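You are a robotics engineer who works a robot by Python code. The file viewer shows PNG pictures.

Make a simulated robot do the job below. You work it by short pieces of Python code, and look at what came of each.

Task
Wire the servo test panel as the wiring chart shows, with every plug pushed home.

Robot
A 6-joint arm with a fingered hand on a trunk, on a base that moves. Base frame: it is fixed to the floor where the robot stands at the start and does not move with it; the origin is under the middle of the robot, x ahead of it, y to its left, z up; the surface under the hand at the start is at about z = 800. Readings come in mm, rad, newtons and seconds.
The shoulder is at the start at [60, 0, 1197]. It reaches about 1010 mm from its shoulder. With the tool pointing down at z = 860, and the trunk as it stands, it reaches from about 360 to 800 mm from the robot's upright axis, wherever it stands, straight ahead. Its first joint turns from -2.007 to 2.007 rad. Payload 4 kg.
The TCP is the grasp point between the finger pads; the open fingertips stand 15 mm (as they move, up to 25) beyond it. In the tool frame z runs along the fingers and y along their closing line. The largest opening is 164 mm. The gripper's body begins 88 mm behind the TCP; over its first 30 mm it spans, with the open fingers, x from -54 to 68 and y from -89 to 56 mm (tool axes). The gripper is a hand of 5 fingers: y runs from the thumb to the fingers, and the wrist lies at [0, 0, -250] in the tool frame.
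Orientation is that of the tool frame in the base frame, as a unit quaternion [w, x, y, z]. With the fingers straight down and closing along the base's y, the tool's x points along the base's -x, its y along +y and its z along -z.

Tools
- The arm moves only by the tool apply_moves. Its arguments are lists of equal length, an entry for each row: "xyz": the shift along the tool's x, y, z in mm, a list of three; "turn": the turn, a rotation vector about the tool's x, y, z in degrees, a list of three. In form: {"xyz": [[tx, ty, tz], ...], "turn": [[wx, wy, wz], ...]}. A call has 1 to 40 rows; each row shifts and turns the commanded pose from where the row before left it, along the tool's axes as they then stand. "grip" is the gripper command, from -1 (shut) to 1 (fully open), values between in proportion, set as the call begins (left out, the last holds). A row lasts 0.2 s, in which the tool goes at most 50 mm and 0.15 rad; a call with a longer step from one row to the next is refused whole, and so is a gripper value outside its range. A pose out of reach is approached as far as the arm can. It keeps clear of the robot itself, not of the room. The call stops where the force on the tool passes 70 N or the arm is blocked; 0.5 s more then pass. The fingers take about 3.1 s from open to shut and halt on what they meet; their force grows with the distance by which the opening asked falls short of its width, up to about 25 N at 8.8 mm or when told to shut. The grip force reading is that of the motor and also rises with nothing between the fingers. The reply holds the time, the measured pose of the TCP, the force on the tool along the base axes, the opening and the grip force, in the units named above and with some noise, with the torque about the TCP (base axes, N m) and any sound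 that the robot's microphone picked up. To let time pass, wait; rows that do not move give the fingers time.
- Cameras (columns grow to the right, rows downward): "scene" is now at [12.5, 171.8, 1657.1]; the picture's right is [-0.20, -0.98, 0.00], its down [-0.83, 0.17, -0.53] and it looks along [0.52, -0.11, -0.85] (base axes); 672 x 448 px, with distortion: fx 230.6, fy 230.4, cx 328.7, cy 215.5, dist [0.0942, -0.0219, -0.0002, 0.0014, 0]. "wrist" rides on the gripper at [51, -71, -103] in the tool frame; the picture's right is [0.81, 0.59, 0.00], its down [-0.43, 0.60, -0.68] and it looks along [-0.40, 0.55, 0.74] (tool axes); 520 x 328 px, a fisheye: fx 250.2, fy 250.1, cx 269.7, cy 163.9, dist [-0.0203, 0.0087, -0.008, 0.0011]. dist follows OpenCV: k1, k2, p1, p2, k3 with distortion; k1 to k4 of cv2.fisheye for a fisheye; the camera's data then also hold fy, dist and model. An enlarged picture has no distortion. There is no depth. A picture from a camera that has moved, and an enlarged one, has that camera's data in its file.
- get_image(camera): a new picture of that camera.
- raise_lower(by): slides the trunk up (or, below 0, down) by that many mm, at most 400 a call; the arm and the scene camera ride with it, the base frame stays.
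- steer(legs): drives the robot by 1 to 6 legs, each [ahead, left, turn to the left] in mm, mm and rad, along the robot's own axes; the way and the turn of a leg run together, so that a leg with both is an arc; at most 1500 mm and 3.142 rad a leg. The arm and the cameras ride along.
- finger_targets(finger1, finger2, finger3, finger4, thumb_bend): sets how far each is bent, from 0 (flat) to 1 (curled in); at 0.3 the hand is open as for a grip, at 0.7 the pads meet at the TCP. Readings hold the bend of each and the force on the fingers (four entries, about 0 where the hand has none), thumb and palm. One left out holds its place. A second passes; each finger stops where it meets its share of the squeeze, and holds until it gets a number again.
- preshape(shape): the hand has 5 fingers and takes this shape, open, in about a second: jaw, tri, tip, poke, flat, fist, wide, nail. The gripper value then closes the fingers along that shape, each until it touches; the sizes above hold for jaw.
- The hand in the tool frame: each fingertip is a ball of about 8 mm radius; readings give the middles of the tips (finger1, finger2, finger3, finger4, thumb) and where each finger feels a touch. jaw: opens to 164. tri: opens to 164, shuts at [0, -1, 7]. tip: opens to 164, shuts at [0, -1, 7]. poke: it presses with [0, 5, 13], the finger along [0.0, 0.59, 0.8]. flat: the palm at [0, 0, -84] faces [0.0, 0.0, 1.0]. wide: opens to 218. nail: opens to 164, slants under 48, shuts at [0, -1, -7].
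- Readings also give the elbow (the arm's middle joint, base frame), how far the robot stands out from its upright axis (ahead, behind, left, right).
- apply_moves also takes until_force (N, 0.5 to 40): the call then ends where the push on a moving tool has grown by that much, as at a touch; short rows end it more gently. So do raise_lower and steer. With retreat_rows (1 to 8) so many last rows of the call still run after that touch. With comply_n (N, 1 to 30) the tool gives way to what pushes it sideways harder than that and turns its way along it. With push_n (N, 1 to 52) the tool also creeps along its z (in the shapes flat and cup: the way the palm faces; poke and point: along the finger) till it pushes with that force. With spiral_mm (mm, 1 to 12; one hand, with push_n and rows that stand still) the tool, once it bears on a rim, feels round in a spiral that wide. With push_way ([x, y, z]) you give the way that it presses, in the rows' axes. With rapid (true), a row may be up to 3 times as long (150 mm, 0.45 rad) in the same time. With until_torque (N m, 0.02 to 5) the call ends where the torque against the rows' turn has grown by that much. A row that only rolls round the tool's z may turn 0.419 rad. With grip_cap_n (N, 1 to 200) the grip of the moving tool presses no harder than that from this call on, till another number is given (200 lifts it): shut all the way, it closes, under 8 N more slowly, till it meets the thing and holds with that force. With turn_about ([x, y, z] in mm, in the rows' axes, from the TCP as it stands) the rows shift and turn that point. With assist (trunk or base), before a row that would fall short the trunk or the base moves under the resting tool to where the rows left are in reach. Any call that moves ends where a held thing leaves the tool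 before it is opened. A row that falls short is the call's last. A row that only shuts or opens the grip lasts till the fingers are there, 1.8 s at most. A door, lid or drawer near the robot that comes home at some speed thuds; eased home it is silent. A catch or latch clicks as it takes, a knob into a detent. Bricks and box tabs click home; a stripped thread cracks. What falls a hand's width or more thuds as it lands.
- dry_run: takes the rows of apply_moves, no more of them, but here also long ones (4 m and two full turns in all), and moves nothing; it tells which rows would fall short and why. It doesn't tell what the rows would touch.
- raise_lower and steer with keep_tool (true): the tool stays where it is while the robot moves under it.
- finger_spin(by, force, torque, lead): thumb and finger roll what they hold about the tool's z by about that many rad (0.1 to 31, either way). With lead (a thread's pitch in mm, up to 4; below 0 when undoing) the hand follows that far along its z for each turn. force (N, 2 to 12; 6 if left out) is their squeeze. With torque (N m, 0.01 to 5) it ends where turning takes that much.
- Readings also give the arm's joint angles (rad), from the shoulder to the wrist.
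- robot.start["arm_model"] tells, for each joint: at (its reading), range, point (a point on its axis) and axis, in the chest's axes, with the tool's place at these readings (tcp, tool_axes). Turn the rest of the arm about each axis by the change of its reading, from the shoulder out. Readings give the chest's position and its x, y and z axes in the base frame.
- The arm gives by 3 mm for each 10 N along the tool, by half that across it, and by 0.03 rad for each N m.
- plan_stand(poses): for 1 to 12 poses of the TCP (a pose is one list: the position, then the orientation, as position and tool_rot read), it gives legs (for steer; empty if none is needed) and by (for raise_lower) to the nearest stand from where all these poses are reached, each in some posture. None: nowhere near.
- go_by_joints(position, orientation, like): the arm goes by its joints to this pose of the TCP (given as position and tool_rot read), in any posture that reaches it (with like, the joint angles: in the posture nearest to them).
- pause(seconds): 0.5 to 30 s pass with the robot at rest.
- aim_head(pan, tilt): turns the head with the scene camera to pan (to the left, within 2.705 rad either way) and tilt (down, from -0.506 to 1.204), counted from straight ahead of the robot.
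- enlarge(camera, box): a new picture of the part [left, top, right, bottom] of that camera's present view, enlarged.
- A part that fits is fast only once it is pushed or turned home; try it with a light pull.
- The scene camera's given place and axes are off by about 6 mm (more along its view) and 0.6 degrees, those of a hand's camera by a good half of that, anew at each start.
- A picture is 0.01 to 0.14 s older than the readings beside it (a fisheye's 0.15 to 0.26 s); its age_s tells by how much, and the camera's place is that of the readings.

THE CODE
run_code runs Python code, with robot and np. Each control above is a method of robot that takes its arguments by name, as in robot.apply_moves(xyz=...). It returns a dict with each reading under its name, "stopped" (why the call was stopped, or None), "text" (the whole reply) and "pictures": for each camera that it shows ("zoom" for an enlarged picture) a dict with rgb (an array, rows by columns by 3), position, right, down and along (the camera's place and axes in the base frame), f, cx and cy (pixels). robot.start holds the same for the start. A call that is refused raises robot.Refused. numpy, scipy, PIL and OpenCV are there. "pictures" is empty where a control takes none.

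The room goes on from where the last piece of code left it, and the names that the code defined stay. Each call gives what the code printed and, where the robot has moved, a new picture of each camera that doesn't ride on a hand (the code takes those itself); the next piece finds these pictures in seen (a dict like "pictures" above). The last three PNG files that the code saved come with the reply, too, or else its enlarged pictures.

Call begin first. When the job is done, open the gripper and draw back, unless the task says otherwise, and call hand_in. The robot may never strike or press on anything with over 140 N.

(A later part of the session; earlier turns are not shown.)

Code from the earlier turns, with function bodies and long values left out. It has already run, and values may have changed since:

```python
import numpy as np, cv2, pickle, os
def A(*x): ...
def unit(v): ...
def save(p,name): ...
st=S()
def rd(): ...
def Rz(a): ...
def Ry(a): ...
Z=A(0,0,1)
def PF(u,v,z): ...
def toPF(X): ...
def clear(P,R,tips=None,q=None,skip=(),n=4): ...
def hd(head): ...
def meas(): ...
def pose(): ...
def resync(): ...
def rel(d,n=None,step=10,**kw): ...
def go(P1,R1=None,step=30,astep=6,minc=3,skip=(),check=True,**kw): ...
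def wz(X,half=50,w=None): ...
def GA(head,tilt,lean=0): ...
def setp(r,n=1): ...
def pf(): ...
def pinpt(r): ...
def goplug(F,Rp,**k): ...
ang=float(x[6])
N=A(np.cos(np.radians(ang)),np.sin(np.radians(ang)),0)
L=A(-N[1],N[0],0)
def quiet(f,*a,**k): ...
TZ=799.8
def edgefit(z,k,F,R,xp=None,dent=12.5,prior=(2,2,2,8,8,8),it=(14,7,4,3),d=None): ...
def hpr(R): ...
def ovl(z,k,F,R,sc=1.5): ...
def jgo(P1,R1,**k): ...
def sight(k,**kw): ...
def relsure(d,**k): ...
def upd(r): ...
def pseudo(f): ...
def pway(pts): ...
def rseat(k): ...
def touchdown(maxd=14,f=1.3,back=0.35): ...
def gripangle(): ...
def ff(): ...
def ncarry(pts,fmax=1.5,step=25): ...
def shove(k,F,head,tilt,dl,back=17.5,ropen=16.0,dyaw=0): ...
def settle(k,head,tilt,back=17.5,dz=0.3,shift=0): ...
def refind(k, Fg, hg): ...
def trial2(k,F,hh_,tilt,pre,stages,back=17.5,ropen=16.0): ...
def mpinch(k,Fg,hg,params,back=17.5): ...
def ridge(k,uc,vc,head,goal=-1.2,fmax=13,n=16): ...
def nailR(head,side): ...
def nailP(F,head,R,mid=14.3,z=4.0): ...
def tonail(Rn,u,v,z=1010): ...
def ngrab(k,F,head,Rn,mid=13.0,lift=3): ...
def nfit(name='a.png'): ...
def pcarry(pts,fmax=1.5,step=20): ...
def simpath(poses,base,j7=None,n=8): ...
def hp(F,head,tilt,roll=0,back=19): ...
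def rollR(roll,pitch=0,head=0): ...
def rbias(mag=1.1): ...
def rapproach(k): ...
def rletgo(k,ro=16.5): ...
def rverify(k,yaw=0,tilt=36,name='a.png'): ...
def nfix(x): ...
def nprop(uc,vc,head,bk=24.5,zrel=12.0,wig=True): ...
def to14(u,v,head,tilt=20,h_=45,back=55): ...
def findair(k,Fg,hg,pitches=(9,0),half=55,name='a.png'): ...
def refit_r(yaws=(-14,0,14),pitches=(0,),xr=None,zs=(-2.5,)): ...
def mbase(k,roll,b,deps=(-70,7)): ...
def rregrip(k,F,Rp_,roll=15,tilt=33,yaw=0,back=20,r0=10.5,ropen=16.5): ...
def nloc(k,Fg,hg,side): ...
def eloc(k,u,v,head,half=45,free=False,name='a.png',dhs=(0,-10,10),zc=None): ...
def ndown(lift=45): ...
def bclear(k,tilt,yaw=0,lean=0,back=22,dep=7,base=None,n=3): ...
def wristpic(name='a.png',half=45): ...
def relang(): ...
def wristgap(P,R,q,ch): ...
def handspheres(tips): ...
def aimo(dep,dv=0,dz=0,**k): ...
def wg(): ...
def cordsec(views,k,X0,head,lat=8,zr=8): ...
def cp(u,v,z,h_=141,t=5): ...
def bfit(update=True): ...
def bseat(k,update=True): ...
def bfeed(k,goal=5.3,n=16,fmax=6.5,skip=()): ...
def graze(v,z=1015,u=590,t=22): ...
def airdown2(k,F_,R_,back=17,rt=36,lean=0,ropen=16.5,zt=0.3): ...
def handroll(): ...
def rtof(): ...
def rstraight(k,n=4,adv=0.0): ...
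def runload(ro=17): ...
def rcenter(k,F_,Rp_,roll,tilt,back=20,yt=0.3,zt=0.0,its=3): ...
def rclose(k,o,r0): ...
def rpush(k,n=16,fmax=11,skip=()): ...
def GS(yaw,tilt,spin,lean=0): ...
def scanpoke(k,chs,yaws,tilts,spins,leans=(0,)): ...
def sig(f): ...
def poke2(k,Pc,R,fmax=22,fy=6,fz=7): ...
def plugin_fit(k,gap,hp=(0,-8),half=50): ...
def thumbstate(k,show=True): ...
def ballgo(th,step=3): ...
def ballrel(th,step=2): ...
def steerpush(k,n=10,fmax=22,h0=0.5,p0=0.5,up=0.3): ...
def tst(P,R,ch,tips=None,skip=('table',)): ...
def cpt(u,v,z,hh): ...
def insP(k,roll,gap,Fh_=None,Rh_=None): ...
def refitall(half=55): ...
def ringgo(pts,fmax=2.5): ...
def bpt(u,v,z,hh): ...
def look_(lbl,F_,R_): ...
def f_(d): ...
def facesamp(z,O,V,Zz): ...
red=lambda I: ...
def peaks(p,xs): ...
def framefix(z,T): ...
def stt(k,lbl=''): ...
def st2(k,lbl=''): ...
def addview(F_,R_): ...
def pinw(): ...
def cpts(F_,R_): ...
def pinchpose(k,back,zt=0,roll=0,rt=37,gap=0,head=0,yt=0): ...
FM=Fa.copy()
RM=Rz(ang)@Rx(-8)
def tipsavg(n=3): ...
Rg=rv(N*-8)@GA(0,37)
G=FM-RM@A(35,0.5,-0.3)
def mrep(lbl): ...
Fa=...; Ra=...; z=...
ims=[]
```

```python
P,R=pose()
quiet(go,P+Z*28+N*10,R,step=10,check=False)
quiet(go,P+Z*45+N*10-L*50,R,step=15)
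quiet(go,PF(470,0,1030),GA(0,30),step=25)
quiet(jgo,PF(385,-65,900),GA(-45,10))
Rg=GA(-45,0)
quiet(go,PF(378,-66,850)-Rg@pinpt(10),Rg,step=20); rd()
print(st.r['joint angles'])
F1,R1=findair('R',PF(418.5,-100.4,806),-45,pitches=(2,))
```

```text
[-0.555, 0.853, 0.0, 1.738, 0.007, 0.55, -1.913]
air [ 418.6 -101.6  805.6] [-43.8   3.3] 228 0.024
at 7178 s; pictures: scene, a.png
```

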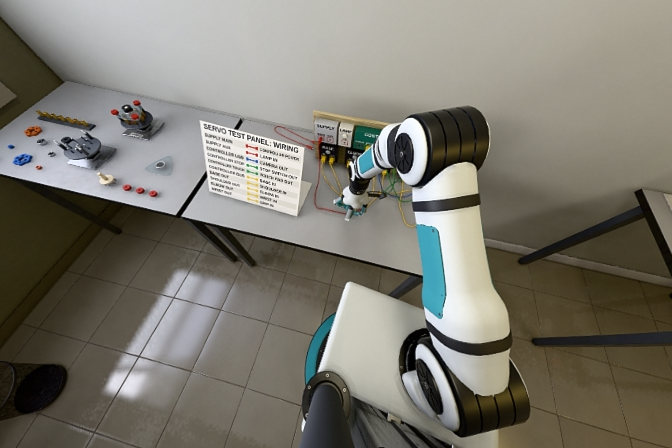

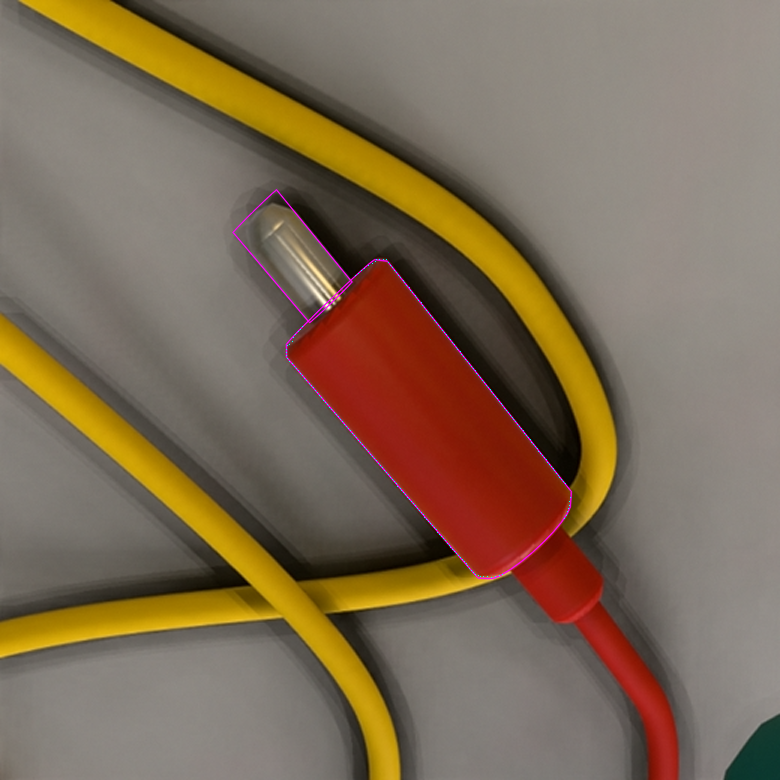

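```python
Ft=PF(418.4,-101.3,806.3); Rt=Rz(ang-44)@Ry(3.3)
Rg=GA(-44,0); setp(14.5)
G=Ft-Rt[:,0]*36
quiet(go,G+Z*20-Rg@pinpt(10),Rg,step=10,skip=('table',)); quiet(go,G+Z*3.5-Rg@pinpt(10),Rg,step=4,check=False,until_force=2.5); rd()
def brep(lbl,F_,R_,name=None):
    o=tipsavg(2); P,R=meas()
    z=wz(F_-R_[:,0]*18,55); Fa,Ra,inf=edgefit(z,'R',F_,R_,prior=(3,3,3,0.01,8,8),it=(24,14,7,4,3))
    e=hpr(Ra); Ra=Rz(ang+e[0])@Ry(e[1])
    pin=P+R@(o[0:3]+o[3:6])/2
    c1=Ra.T@(P+R@o[6:9]-Fa); c4=Ra.T@(P+R@o[9:12]-Fa)
    st.rel=Ra.T@(Fa-pin); st.z=z; st.o=o
    print(lbl,np.round(toPF(Fa),1),np.round(e[:2],1),inf['n'],'rel',np.round(st.rel,1),'h%.1f'%(pin[2]-TZ),'D %.1f'%np.linalg.norm(o[0:3]-o[3:6]),np.round(o[:6],1),'c',np.round(c1,1),np.round(c4,1),'F',np.round(o[12:],1),pf())
    if name: save(ovl(z,'R',Fa,Ra),name)
    return Fa,Ra
Fa,Ra=brep('pre',Ft,Rt)
d=st.rel
quiet(rel,Ra[:,0]*(d[0]-35.3)+Ra[:,1]*(d[1]-0.4),n=2,filt=0)
print(touchdown(6,1.2,0.7))
Fa,Ra=brep('down',Fa,Ra,'a.png')
```

```text
pre [ 418.8 -100.8  805.4] [-44.6   1.3] 264 rel [37.   0.3 -6.7] h13.1 D 30.1 [ 15.2  -4.8   6.6 -14.9  -5.    6.5] c [nan nan nan] [nan nan nan] F [ 0.2  0.  -0.1] (0.1, 0.1)
[np.float64(10.0), np.float64(10.3)]
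down [ 418.5 -101.2  805.1] [-44.7   1.4] 279 rel [33.6 -0.6 -5.1] h11.2 D 30.0 [ 15.1  -5.6   6.7 -14.9  -5.    6.5] c [nan nan nan] [nan nan nan] F [-0.3  0.  -0.1] (0.0, 0.0)
at 7187 s; pictures: scene, a.png
```

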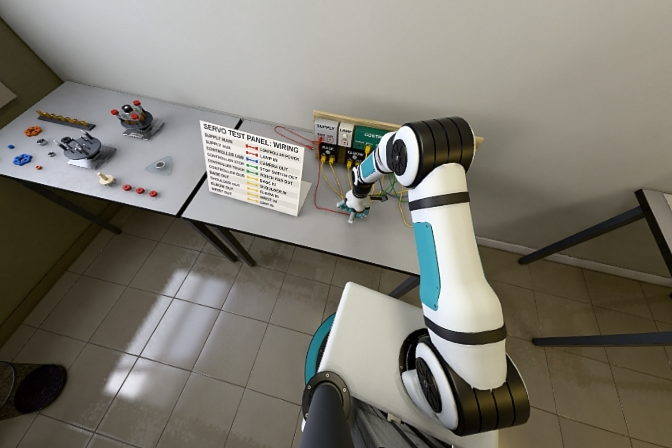

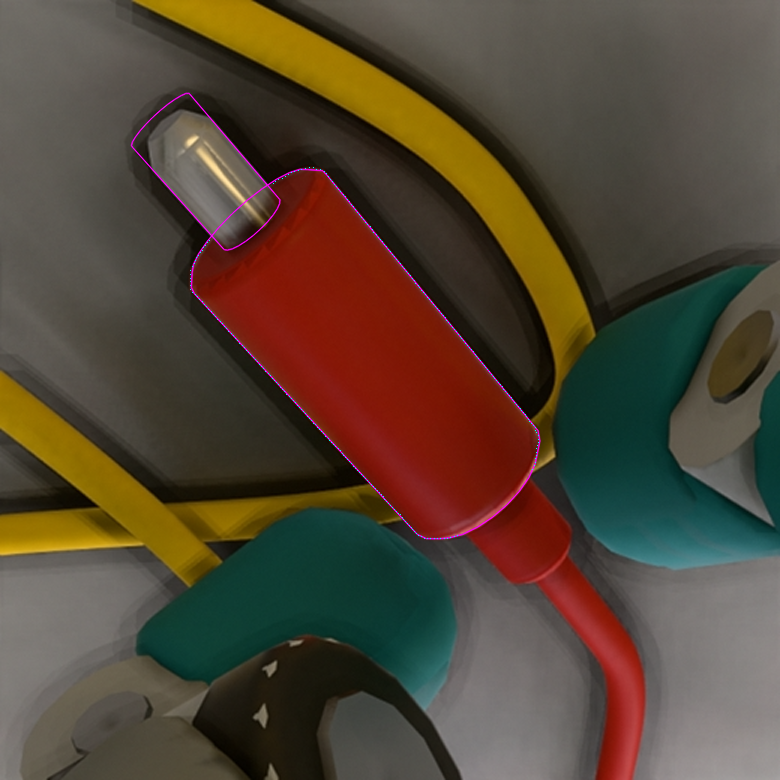

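```python
relsure(Z*1.0-Ra[:,0]*2.5-Ra[:,1]*0.8,n=2,filt=0)
setp(17); setp(12.3); rd()
print(touchdown(8,1.4,0.0),pf(),st.r.get('touch'))
Fa,Ra=brep('down',Fa,Ra,'a.png')
```

```text
[np.float64(8.2), np.float64(7.6)] (0.0, 1.6) [None, None, None, [-11.0, -4.0, 16.6], None]
down [ 417.7 -100.7  805.1] [-44.7   0.7] 244 rel [36.5  0.5 -2.9] h8.6 D 22.2 [ 11.2  -3.6   7.  -11.   -4.    6.2] c [-36.2  -9.6  -5.7] [nan nan nan] F [0.2 0.3 1. ] (1.7, 0.0)
at 7194 s; pictures: scene, a.png
```

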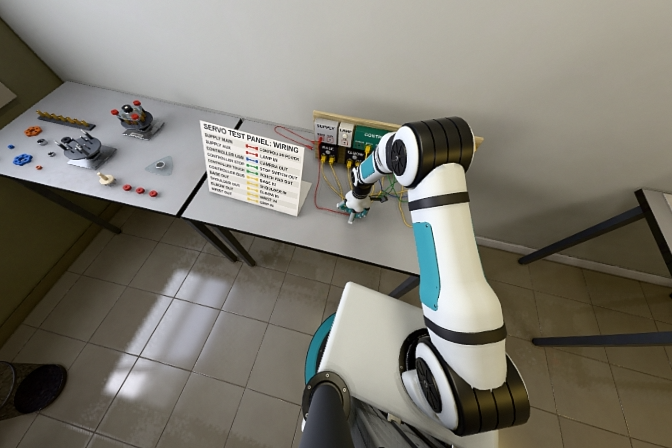

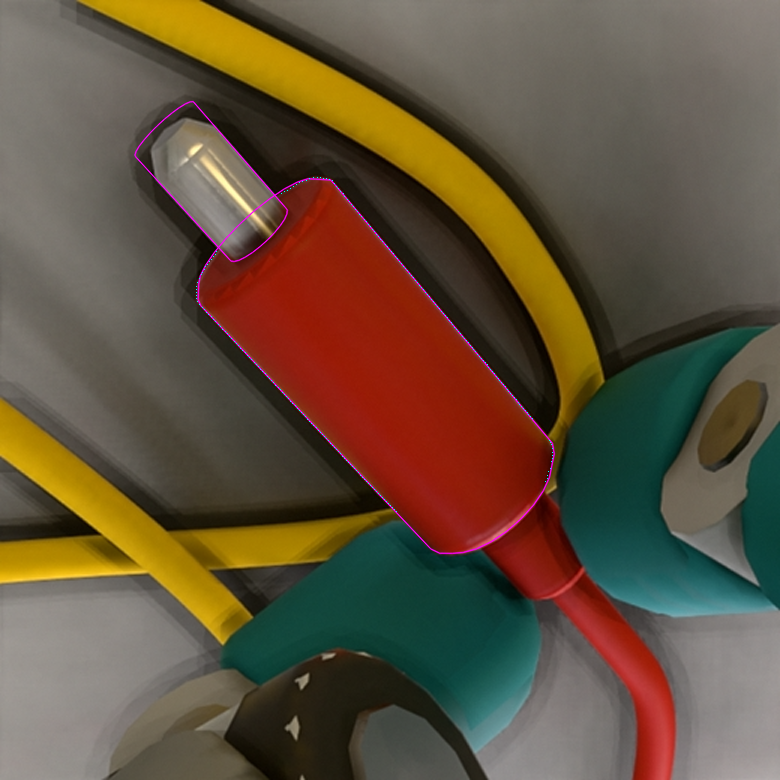

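```python
relsure(Z*0.4+Ra[:,0]*0.8,n=1,filt=0)
setp(9.0); 
Fa,Ra=brep('closed',Fa,Ra)
relsure(Z*4,step=2); 
Fa,Ra=brep('lift',Fa+Z*2,Ra,'a.png')
```

```text
closed [ 418.5 -100.3  804.6] [-41.3   3.1] 227 rel [36.1 -0.2 -1.8] h8.5 D 18.7 [ 9.8 -3.4  6.3 -8.9 -3.2  7.1] c [-35.4  -3.2  -0.6] [-36.6   3.4   0.4] F [0.1 0.2 0. ] (1.5, 1.7)
lift [ 418.3 -100.5  805.9] [-41.4   7.1] 232 rel [35.9  0.2 -2.7] h13.2 D 18.7 [ 9.8 -3.4  6.3 -8.9 -3.2  7.1] c [-34.9  -4.    0.6] [-35.8   2.6   1.4] F [-0.1  0.1 -0.1] (1.4, 1.7)
at 7199 s; pictures: scene, a.png
```

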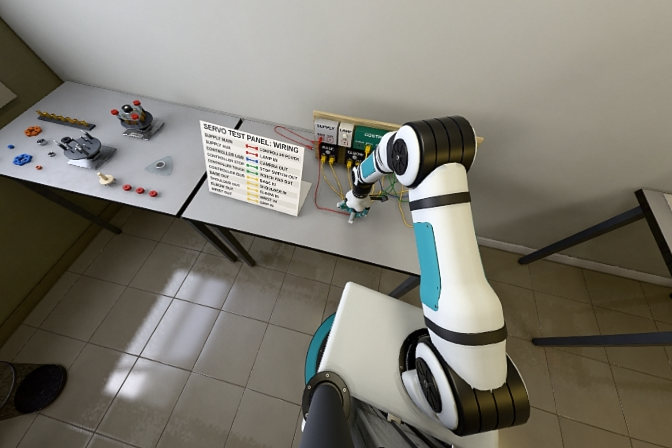

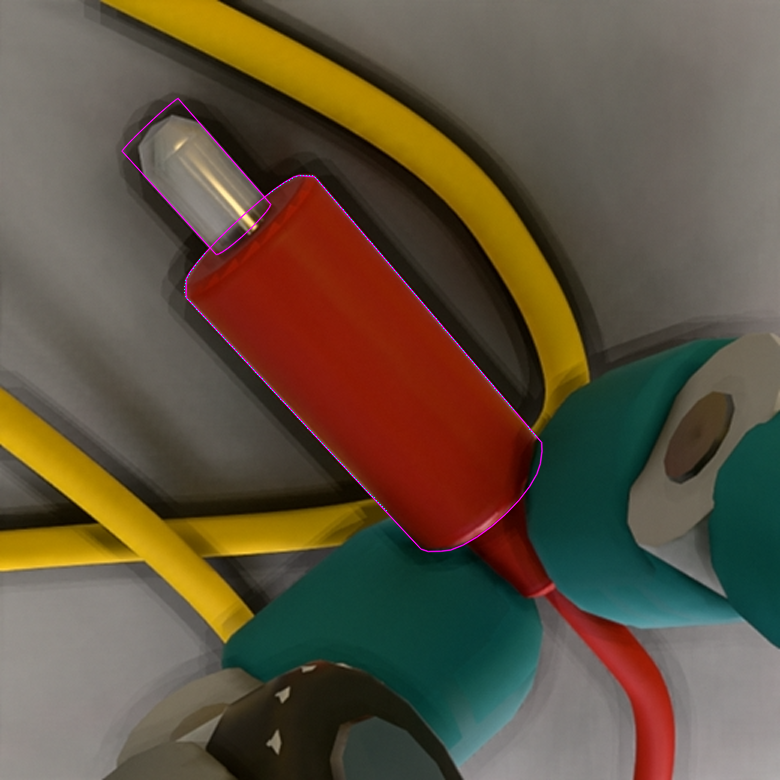

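```python
for i in range(3):
    e=hpr(Ra); G=Fa-Ra[:,0]*36
    relsure(Z*4.5,step=2.3)
    p2=e[1]+6.5; Rn_=Rz(ang+e[0])@Ry(p2)
    Fa,Ra=brep('lift',G+Z*4.5+Rn_[:,0]*36,Rn_,'a.png')
    if min(pf())<0.7: break
```

```text
lift [ 418.3 -100.6  810.3] [-41.5   6.9] 230 rel [35.9 -0.1 -2.2] h16.9 D 18.7 [ 9.8 -3.4  6.3 -8.9 -3.2  7.1] c [-34.7  -3.7   0.1] [-35.3   2.6   0.4] F [-0.1  0.  -0. ] (1.5, 1.5)
lift [ 418.6 -100.7  814.7] [-41.2   6.5] 237 rel [35.7 -0.  -1.7] h20.6 D 18.7 [ 9.8 -3.4  6.3 -8.9 -3.2  7.1] c [-35.1  -3.6  -0.8] [-35.6   1.9   0.2] F [ 0.2  0.3 -0.2] (1.4, 1.6)
lift [ 418.3 -100.5  819.1] [-41.4   6.4] 236 rel [37.3 -0.1 -2.1] h25.6 D 18.7 [ 9.8 -3.4  6.3 -8.9 -3.2  7.1] c [-36.8  -3.9  -0.8] [-37.4   2.2   1.3] F [-0.1 -0.1 -0.4] (1.4, 1.6)
at 7204 s; pictures: scene, a.png
```

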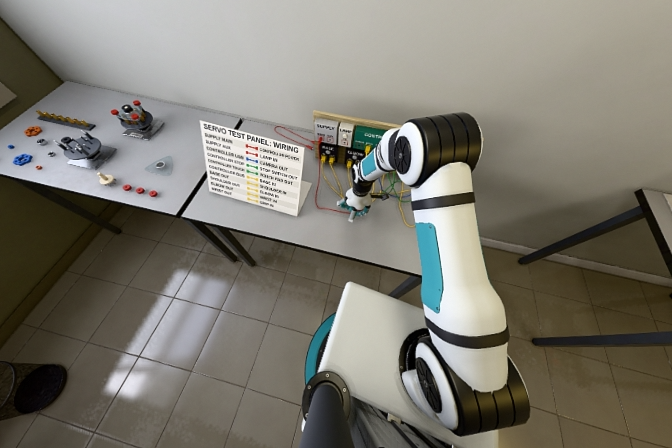

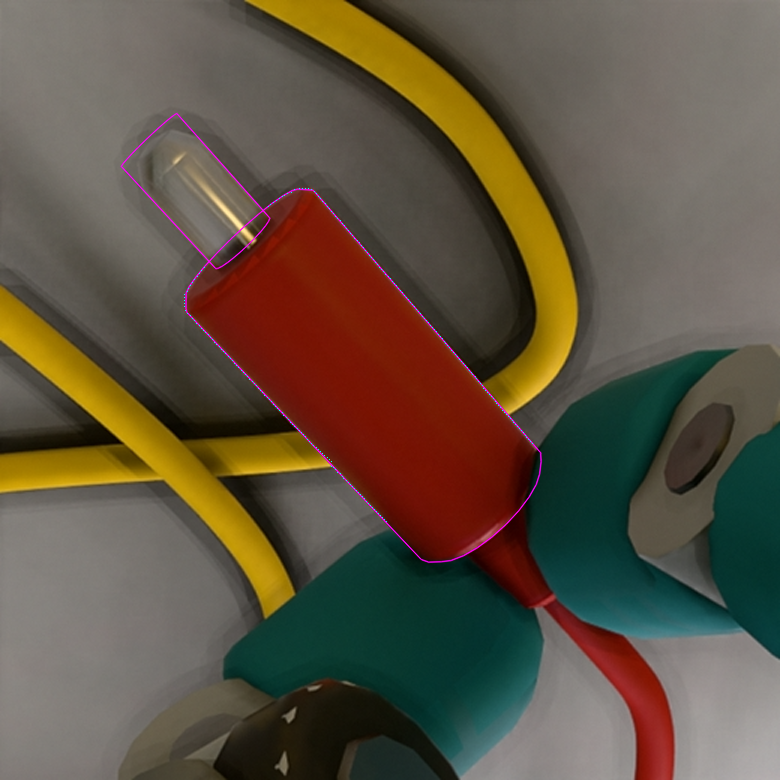

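```python
P,R=pose(); Fa2=Fa+unit(Fa-st.z['position'])*(-1.5)
st.Fh=R.T@(Fa2-P); st.Rh=R.T@Ra
Rp=Rz(ang-40)@Ry(12); Ftg=PF(397,-79.5,806.6)+hd(-40)*21.5
quiet(goplug,Ftg+Z*8,Rp,step=4,astep=2,check=False); 
Fa,Ra=brep('over',Ftg+Z*8,Rp,'b.png')
quiet(goplug,Ftg,Rp,step=2,check=False)
Fa,Ra=brep('set',Ftg,Rp)
setp(14); rd()
Fa,Ra=brep('open',Fa,Ra,'a.png')
```

```text
over [413.6 -92.4 813.4] [-39.8  12. ] 230 rel [36.8 -0.2 -3.6] h24.9 D 18.7 [ 9.8 -3.4  6.3 -8.9 -3.2  7.1] c [-35.9  -3.1   1.6] [-36.8   2.1   2.5] F [-0.1  0.2  0. ] (1.5, 1.6)
set [413.7 -92.4 805.7] [-39.8  11.6] 227 rel [36.5 -0.3 -2.7] h15.9 D 18.7 [ 9.8 -3.4  6.3 -8.9 -3.2  7.1] c [-35.7  -3.4   0.3] [-36.2   2.7   1.5] F [ 0.1  0.1 -0.2] (1.4, 1.6)
open [414.  -92.5 805. ] [-44.   10.8] 247 rel [35.7  1.4 -3.8] h15.5 D 27.3 [ 13.1  -3.9   7.2 -14.2  -4.7   6.8] c [nan nan nan] [nan nan nan] F [0.  0.  0.2] (0.0, 0.0)
at 7211 s; pictures: scene, b.png, a.png
```

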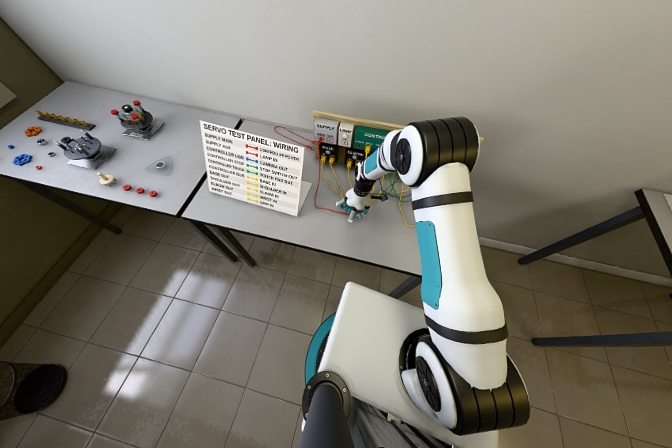

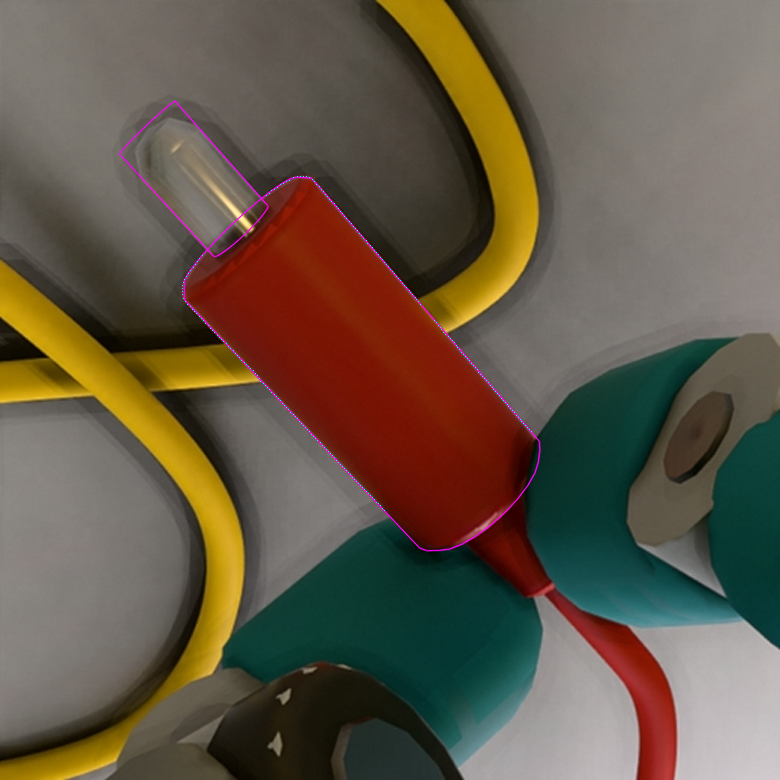

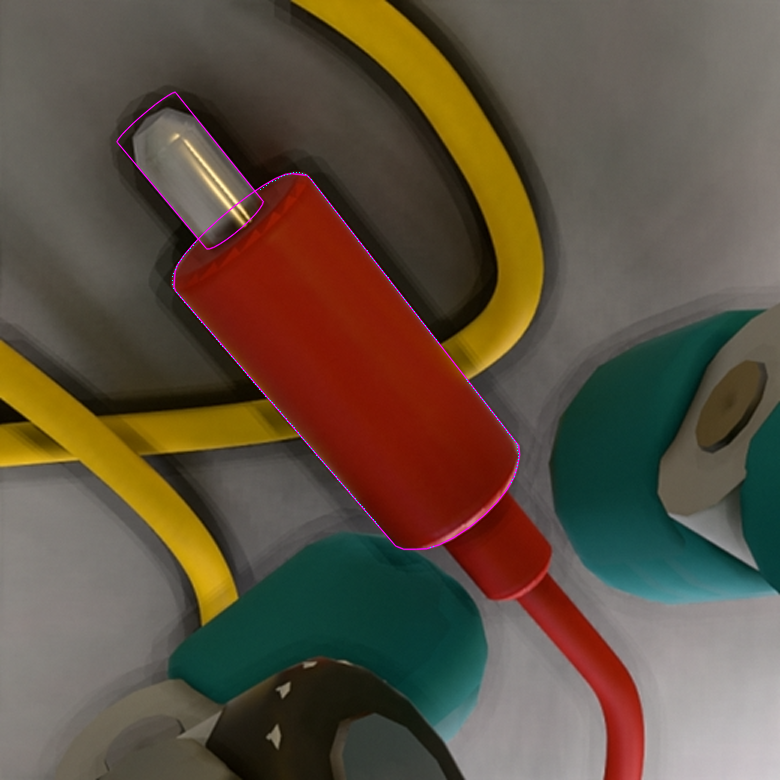

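```python
tips14=[[9.6,-2,7],[15.6,21.4,-31.6],[-15.7,22.1,-33.1],[-9.6,-2,7],[0.3,28,-40]]
for rl in (0,-8,-15,-21):
    print(rl,[tst(*pinchpose('POWER',b,roll=rl),st.r['chest position'],tips=tips14) for b in (30,36,50)])
Ft=Fa+unit(Fa-st.z['position'])*(-1.4); Rt=Rz(ang-44)@Ry(11.3); print(toPF(Ft))
relsure(Z*14,step=5); 
Rg=GA(-44,37-11.3); G=Ft-Rt[:,0]*35.5
quiet(go,G+Z*14-Rg@pinpt(10),Rg,step=6,astep=3,check=False)
Fa,Ra=brep('hover',Ft,Rt)
quiet(go,G+Z*1.0-Rg@pinpt(10),Rg,step=3,check=False)
Fa,Ra=brep('down',Ft,Rt,'a.png')
```

```text
0 [(1.08, [-1.0, 0.3, -1.8], (-0.3, 'plugBUS', 'f1l1')), (1.06, [-1.0, 0.3, -1.8], (3.7, 'plugBUS', 'f1l1')), (1.0, [-1.1, 0.3, -1.7], (16.3, 'plugBUS', 'f1l1'))]
-8 [(0.94, [-1.0, 0.5, -1.9], (2.6, 'plugBUS', 'f1l1')), (0.94, [-1.0, 0.5, -1.8], (5.8, 'plugBUS', 'f1l1')), (0.95, [-1.1, 0.5, -1.8], (17.4, 'plugBUS', 'f1l1'))]
-15 [(0.81, [-1.0, 0.6, -1.9], (5.5, 'plugBUS', 'f1l1')), (0.81, [-1.0, 0.6, -1.9], (8.2, 'plugBUS', 'f1l1')), (0.82, [-1.1, 0.6, -1.8], (18.8, 'plugBUS', 'f1l1'))]
-21 [(0.71, [-1.0, 0.7, -1.9], (8.1, 'plugBUS', 'f1l1')), (0.71, [-1.1, 0.7, -1.9], (10.4, 'plugBUS', 'f1l2')), (0.71, [-1.1, 0.7, -1.9], (20.2, 'plugBUS', 'f1l2'))]
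[414.01 -93.2  806.16]
hover [414.3 -91.9 804.8] [-44.6   9.7] 225 rel [ 35.2   1.3 -18.3] h29.0 D 27.3 [ 13.1  -3.9   7.2 -14.2  -4.7   6.8] c [nan nan nan] [nan nan nan] F [-0.  -0.2 -0.2] (0.0, 0.1)
down [414.6 -92.4 804.5] [-44.7   9.3] 254 rel [33.8  0.4 -5. ] h15.1 D 27.3 [ 13.1  -3.9   7.2 -14.2  -4.7   6.8] c [nan nan nan] [nan nan nan] F [-0.1  0.2  0.2] (0.0, 0.0)
at 7218 s; pictures: scene, a.png
```

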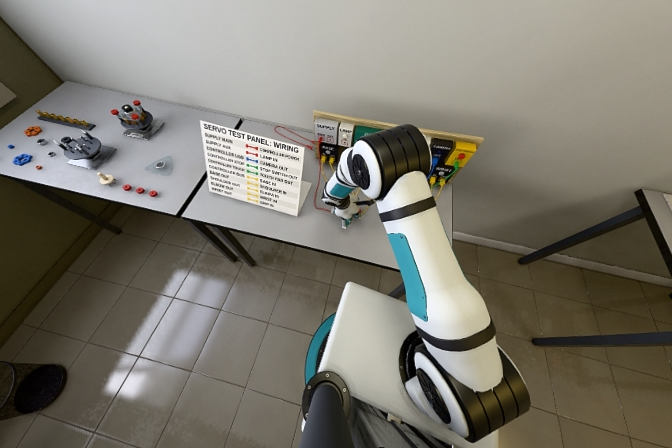

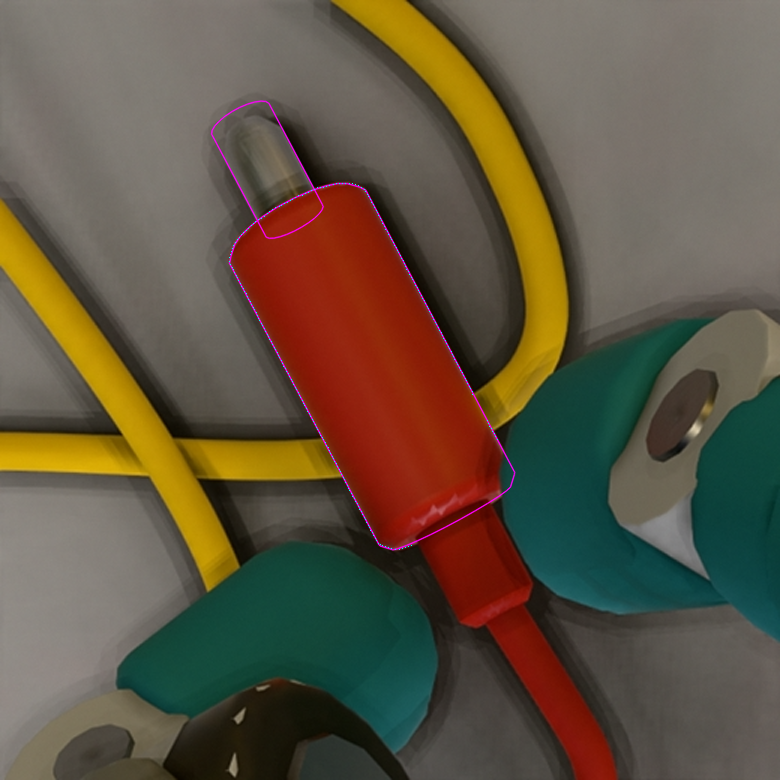

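```python
quiet(rel,-Z*3.1-Ra[:,0]*1.4,n=3,filt=0)
Fa,Ra=brep('down',Fa,Ra)
setp(11.0)
Fa,Ra=brep('r11',Fa,Ra)
setp(8.8)
Fa,Ra=brep('r8.8',Fa,Ra,'a.png')
```

```text
down [414.4 -92.8 805.2] [-44.6   9.7] 272 rel [35.3  0.3 -0.4] h11.7 D 27.3 [ 13.1  -3.9   7.2 -14.2  -4.7   6.8] c [nan nan nan] [nan nan nan] F [ 0.2  0.1 -0.1] (0.0, 0.1)
r11 [414.4 -92.8 805.1] [-44.7   9.4] 249 rel [35.2  1.2 -0.4] h11.5 D 22.5 [ 11.5  -3.6   7.8 -10.9  -4.9   6.7] c [nan nan nan] [nan nan nan] F [ 0.1 -0.1 -0. ] (0.0, 0.0)
r8.8 [411.8 -94.9 806.3] [-50.2   6.2] 246 rel [35.6  0.3 -1. ] h11.4 D 19.7 [  9.   -2.9   6.3 -10.6  -3.9   7.5] c [-35.2  -4.1   1.2] [-37.    2.8   1.7] F [ 0.1  0.3 -0.3] (2.5, 2.3)
at 7224 s; pictures: scene, a.png
```

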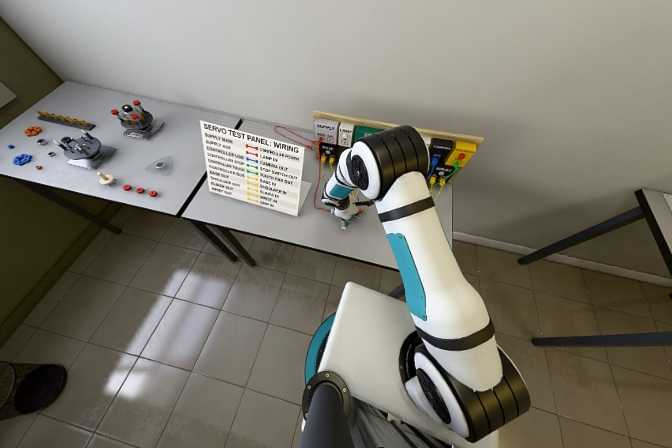

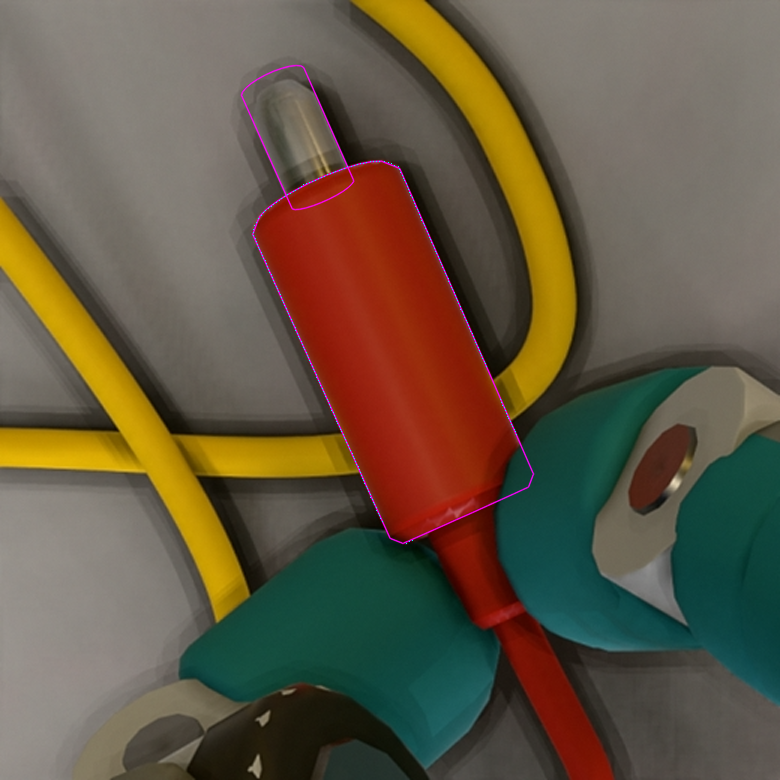

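```python
setp(13); 
Fa,Ra=brep('open',Fa,Ra)
e=hpr(Ra); Rg=GA(e[0],37-e[1]-1.0); d=st.rel
P,R=pose(); G=P+R@pinpt(10)+Ra[:,0]*(d[0]-33.6)+Ra[:,1]*(d[1]-0.5)+Z*(d[2]+0.5)
quiet(go,G-Rg@pinpt(10),Rg,step=1,astep=1,check=False,filt=0)
Fa,Ra=brep('moved',Fa,Ra)
setp(10.8)
Fa,Ra=brep('r10.8',Fa,Ra)
setp(8.8)
Fa,Ra=brep('r8.8',Fa,Ra,'a.png'); print(hpr(pose()[1]@GA(0,37).T@Rz(ang)))
```

```text
open [412.3 -94.5 806.7] [-48.1   5.4] 265 rel [33.8  0.2 -2.4] h12.4 D 28.1 [ 14.   -5.2   5.9 -14.   -5.9   7.7] c [nan nan nan] [nan nan nan] F [ 0.   0.  -0.1] (0.1, 0.0)
moved [412.8 -93.7 807.4] [-48.1   4.9] 262 rel [32.7  1.1  0.8] h9.6 D 28.1 [ 14.   -5.2   5.9 -14.   -5.9   7.7] c [nan nan nan] [nan nan nan] F [-0.   0.2  0. ] (0.0, 0.0)
r10.8 [412.6 -92.5 810.5] [-47.4  -3.9] 239 rel [33.5  1.5 -1.3] h9.8 D 23.5 [ 12.   -3.5   6.4 -11.4  -4.1   5.8] c [-33.8 -12.3  -9. ] [nan nan nan] F [0.2 0.  1.2] (1.6, 0.1)
r8.8 [411.3 -95.8 810.9] [-52.3  -7.8] 238 rel [35.7  2.4 -3.5] h9.7 D 19.9 [10.  -2.7  7.  -9.8 -4.2  6.7] c [-35.4  -9.7  -3.4] [-36.1   3.4  -1.1] F [0.3 0.  2.8] (3.3, 5.0)
[-48.15   6.35  -0.  ]
at 7234 s; pictures: scene, a.png
```

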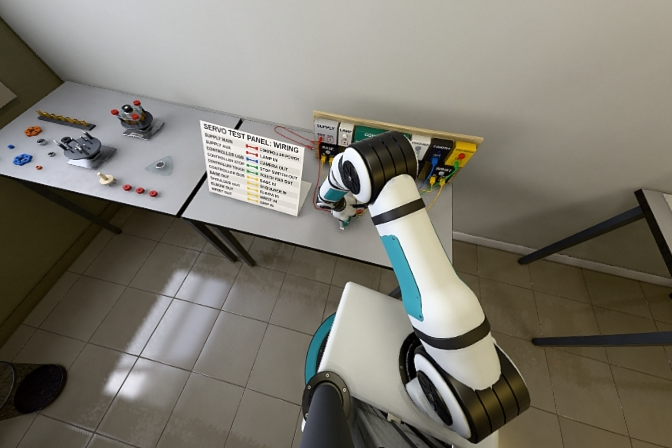

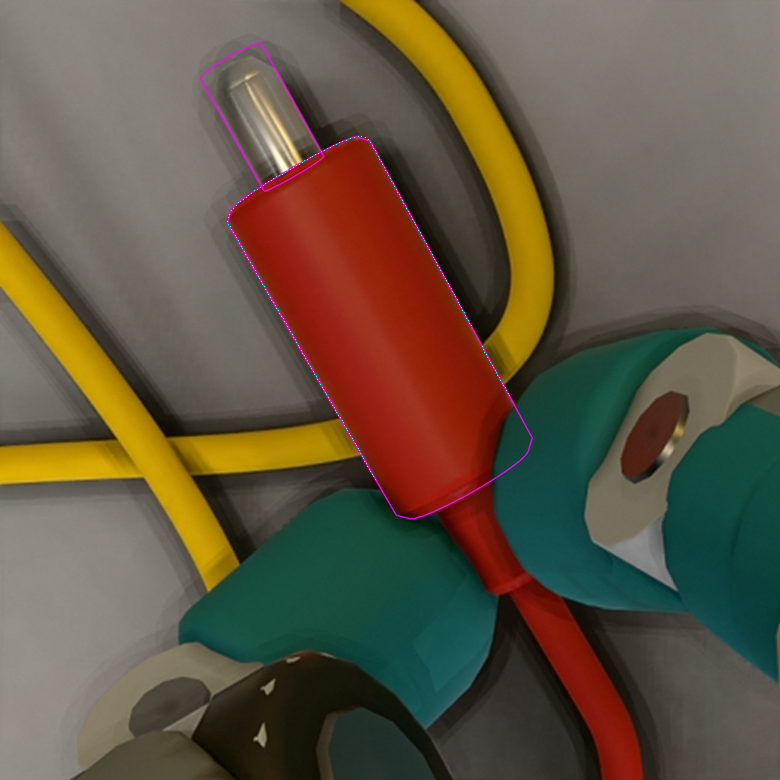

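```python
relsure(Z*3,step=1.5)
Fa,Ra=brep('lift',Fa+Z*1.5,Ra)
relsure(Z*4,step=2)
Fa,Ra=brep('lift',Fa+Z*4,Ra,'a.png')
```

```text
lift [412.9 -95.2 811.4] [-50.6  -7.3] 242 rel [35.8  2.6 -5.2] h12.2 D 19.5 [  9.   -2.7   7.  -10.5  -3.    7.2] c [-35.6  -5.3   2.9] [-35.3   0.8   2.1] F [-0. -0. -0.] (0.5, 0.5)
lift [415.  -98.2 807. ] [-49.9   5.4] 270 rel [41.9  2.  -6.3] h17.4 D 17.8 [ 9.3 -2.8  6.4 -8.5 -3.2  5.6] c [nan nan nan] [nan nan nan] F [0.1 0.2 0.1] (0.1, 0.0)
at 7239 s; pictures: scene, a.png
```

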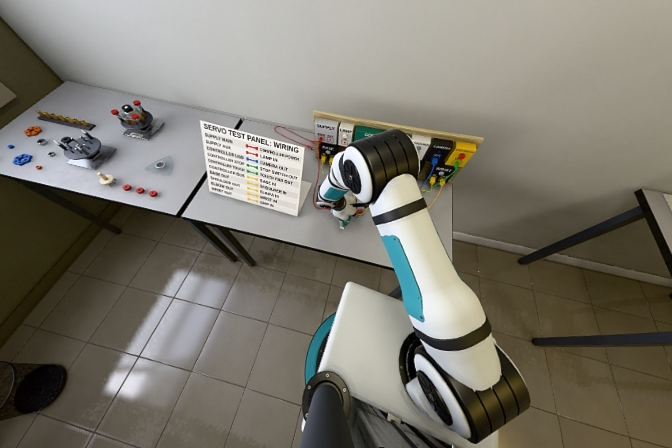

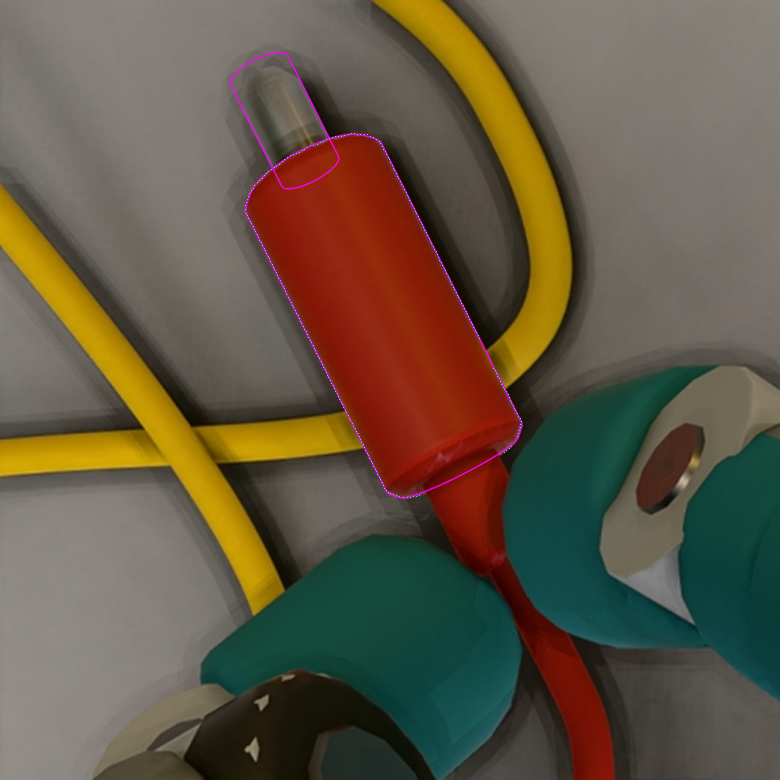

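```python
setp(14); 
Fa,Ra=brep('open',Fa,Ra)
e=hpr(Ra); Rg=GA(e[0],27); d=st.rel
P,R=pose(); G=P+R@pinpt(10)+Ra[:,0]*(d[0]-35.6)+Ra[:,1]*(d[1]-0.5); G[2]=TZ+12.5
quiet(go,G-Rg@pinpt(10),Rg,step=2,astep=1.5,check=False,filt=0)
Fa,Ra=brep('moved',Fa,Ra)
print(touchdown(6,1.0,0.0),pf())
Fa,Ra=brep('touch',Fa,Ra,'a.png')
```

```text
open [415.  -98.5 805.9] [-51.8   8.2] 265 rel [41.5  2.4 -6. ] h17.9 D 25.9 [ 12.6  -4.    6.6 -13.3  -4.4   5.6] c [nan nan nan] [nan nan nan] F [-0.2 -0.1  0.3] (0.1, 0.1)
moved [415.2 -98.6 806.6] [-52.   8.] 254 rel [35.7  0.8 -1.3] h13.1 D 25.9 [ 12.6  -4.    6.6 -13.3  -4.4   5.6] c [nan nan nan] [nan nan nan] F [ 0. -0.  0.] (0.0, 0.1)
[np.float64(10.5), np.float64(10.9)] (0.4, 1.2)
touch [413.3 -99.8 806.4] [-55.3   5.9] 262 rel [34.2  2.   0.3] h9.9 D 26.1 [ 13.2  -3.5   6.4 -12.9  -4.6   6.6] c [-32.3 -15.6 -10.6] [nan nan nan] F [ 0.3 -0.1  2.1] (1.8, 0.1)
at 7247 s; pictures: scene, a.png
```

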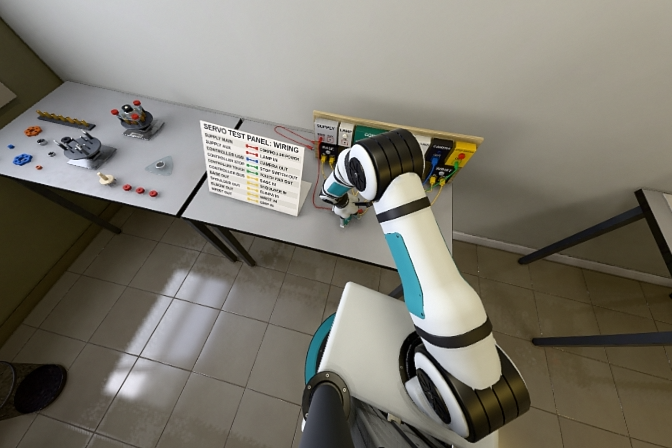

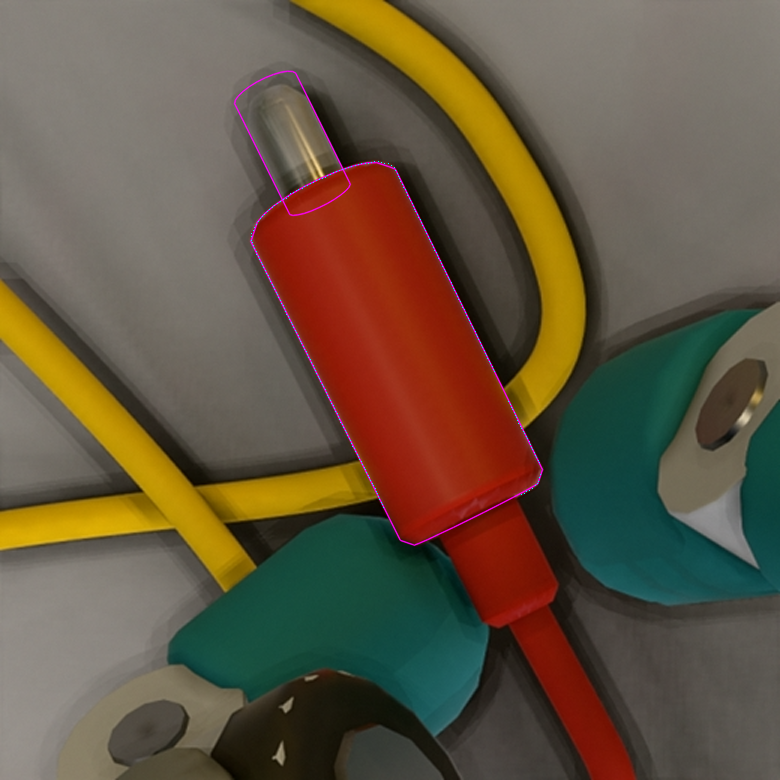

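```python
e=hpr(Ra); Rg=GA(e[0]-1,27); d=st.rel
P,R=pose(); G=P+R@pinpt(10)+hd(e[0])*(d[0]-35.5)+Ra[:,1]*(d[1]-0.5)+Z*1.0
relsure(Z*1.0,n=1,filt=0)
quiet(go,G-Rg@pinpt(10),Rg,step=1,astep=1.5,check=False,filt=0)
Fa,Ra=brep('moved',Fa,Ra)
setp(10.9); setp(8.8)
Fa,Ra=brep('r8.8',Fa,Ra,'b.png')
relsure(Z*4,step=2)
Fa,Ra=brep('lift',Fa+Z*4,Ra,'a.png')
```

```text
moved [ 410.8 -100.6  805.9] [-63.4   7. ] 280 rel [34.6  1.9 -1.8] h12.2 D 26.4 [ 13.4  -4.4   6.1 -13.   -4.2   5.5] c [nan nan nan] [nan nan nan] F [0.  0.  0.2] (0.0, 0.1)
r8.8 [411.9 -99.2 807.5] [-57.7   1.7] 238 rel [34.6  0.2 -1.9] h10.6 D 18.9 [ 9.7 -2.9  6.6 -9.2 -2.6  6.9] c [-34.5  -3.3   2.6] [-35.2   3.1   3. ] F [-0.2 -0.  -0.1] (2.9, 2.8)
lift [411.7 -99.  809.3] [-57.7   4.8] 253 rel [36.   1.  -1.6] h14.0 D 18.9 [ 9.7 -2.9  6.6 -9.2 -2.6  6.9] c [-35.8  -4.7   1.5] [-36.4   2.3   2.8] F [-0.   0.1 -0.2] (2.7, 2.7)
at 7255 s; pictures: scene, b.png, a.png
```

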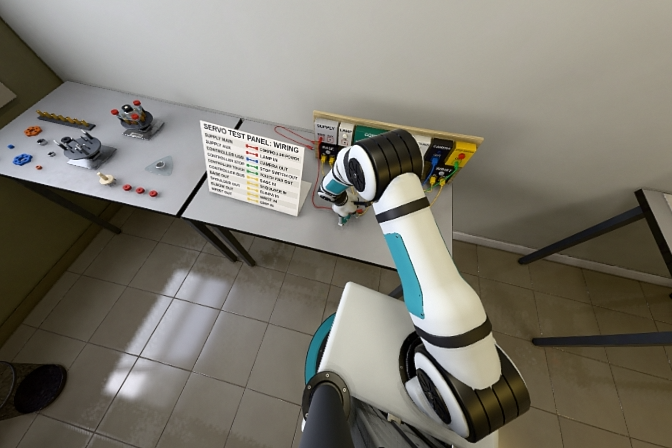

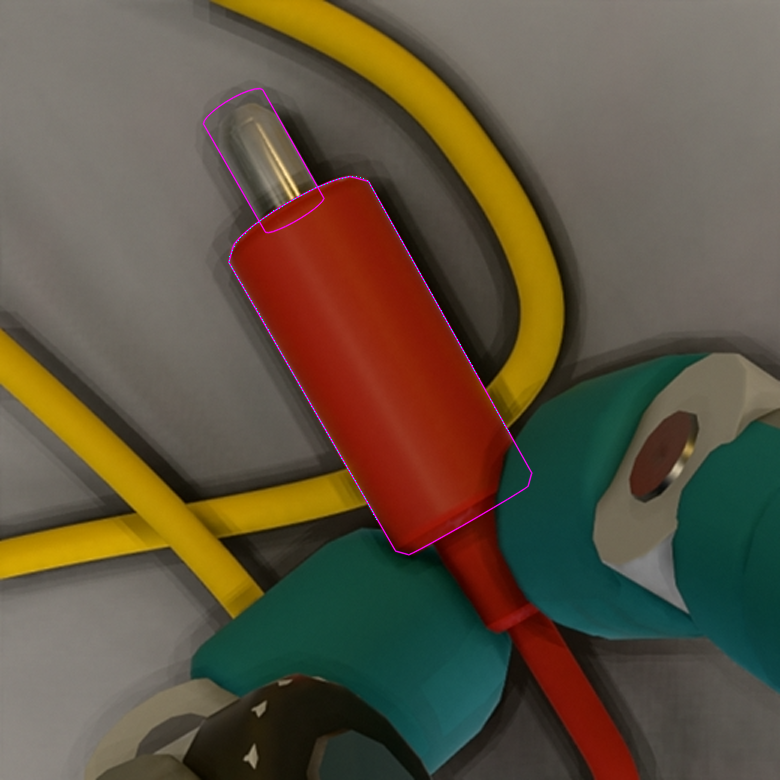

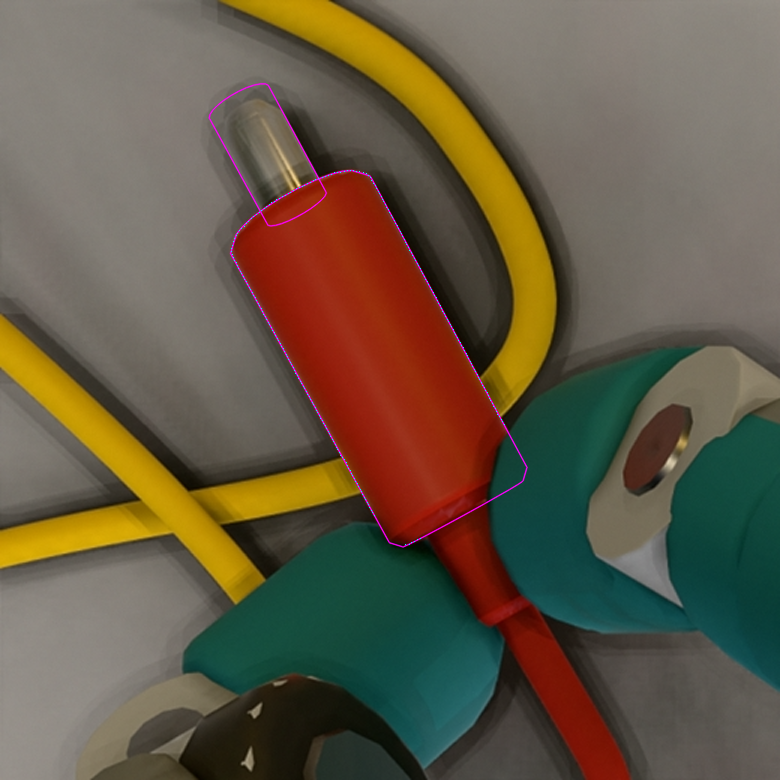

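```python
relsure(Z*18,step=6)
Fa,Ra=brep('up',Fa+Z*18,Ra)
upd(robot.pause(seconds=6))
Fa,Ra=brep('wait',Fa,Ra,'a.png')
P,R=pose(); st.Fh=R.T@(Fa-P); st.Rh=R.T@Ra; st.k='R'
print(pseudo(pway)); print(pseudo(sight)); print(pseudo(rapproach)); print(pseudo(rseat)); print(pseudo(stt))
```

```text
up [412.3 -98.6 826.9] [-57.3   4.9] 251 rel [35.6 -0.  -1.4] h31.5 D 18.9 [ 9.7 -2.9  6.6 -9.2 -2.6  6.9] c [-34.7  -3.7   1.5] [-35.7   3.4   1.9] F [ 0.  -0.2 -0.1] (2.7, 2.5)
wait [412.3 -98.6 826.9] [-57.2   5.1] 251 rel [35.6 -0.1 -1.3] h31.5 D 18.9 [ 9.7 -2.9  6.6 -9.2 -2.6  6.9] c [-35.5  -3.5   1.4] [-36.2   2.7   2.4] F [ 0.1  0.2 -0.4] (2.7, 2.6)
  swap
  pose ()0 lis1 pts get_iter u v z h_ p swap lis0 swap get_iter for_iter unpack_s =>u, v =>z, h_ =>p holdpose PF u, v z ()3 Rz ang h_ + ()1 Ry p ()1 @ st .Fh st .Rh ()4 list_app J end_for swap =>p =>h_ =>z =>v =>u + ret  swap =>p =>h_ =>z =>v =>u reraise
  getattr st 'sk' None ()3 k bool(!=) JF k st =>sk SOCK k [] .copy|self ()0 st =>T
  sockobs None 0.6 9 ()3 unpack_s =>w =>ob w 'position' [] =>p toPF st .T SOCK k [] - ()1 =>d0
  ob to_bool JT print 'no sight' ()1 ret None
  d0 ob p tup3 <fn> set_func =>f
  least_squares f d0 'soft_l1' 2 ('loss', 'f_scale') ()4 =>s, s .x st =>d SOCK k [] PF s .x ()0 + st =>T
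  print 'sight' s .x 'rms %.2f' f s .x ()1 None -3 binary_s .std|self ()0 0.08 * % ' ' .join|self <fn> ob get_iter ()0 ()1 ()4 s .x ret 
  aimp -27 10 ('step',) ()2 rd ()0 sight k ()1 rfit None ()1
  rbias ()0 unpack_s =>dv, dz aimp -11 dv, dz 6 0 ('step', 'minc') ()5 rd ()0 sight k ()1 rfit None ()1
  aimp -3 dv, dz 4 0 ('step', 'minc') ()5 rd ()0 rseat k ()1 unpack_s =>gap, t =>e, f
  np .hypot|self t 1 [] dv - t 2 [] dz - ()2 0.4 bool(>) JF aimp -3 dv, dz 4 0 ('step', 'minc') ()5 rd ()0 rseat k ()1 unpack_s =>gap, t =>e, f
  print 'bias' round dv 2 ()2 round dz 2 ()2 'gap %.1f' gap % np .round|self t 1 ()2 np .round|self e None 2 binary_s 1 ()2 np .round|self f 1 ()2 pf ()0 ()8
  save ovl st .z st .k lis2 plugpose ()0 list_ext ()6 ()0 'a.png' ()2 ret None
  quiet rfit None ()2 unpack_s =>F_, R_ toPF st .r 'mean force' [] ()1 =>f st .T N 0.22 * f 0 [] * - =>T
  F_, T - neg N @ =>gap toPF F_, R_ None None sli2 0 tup2 [] DIM st .k [] 'Lm' [] * + T - ()1 =>t, gap st =>gap
  gap, t hpr R_ ()1 f tup4 ret 
  rd ()0 rseat k ()1 unpack_s =>gap, t =>e, f print lbl 'gap %.1f' gap % np .round|self t 1 ()2 np .round|self e None 2 binary_s 1 ()2 np .round|self st .rel 1 ()2 st .inf 'n' [] np .round|self f 1 ()2 pf ()0 st .r 'fingertips' [] None None 3 sli3 [] ()9 gap, t e, f tup4 ret
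at 7264 s; pictures: scene, a.png
```

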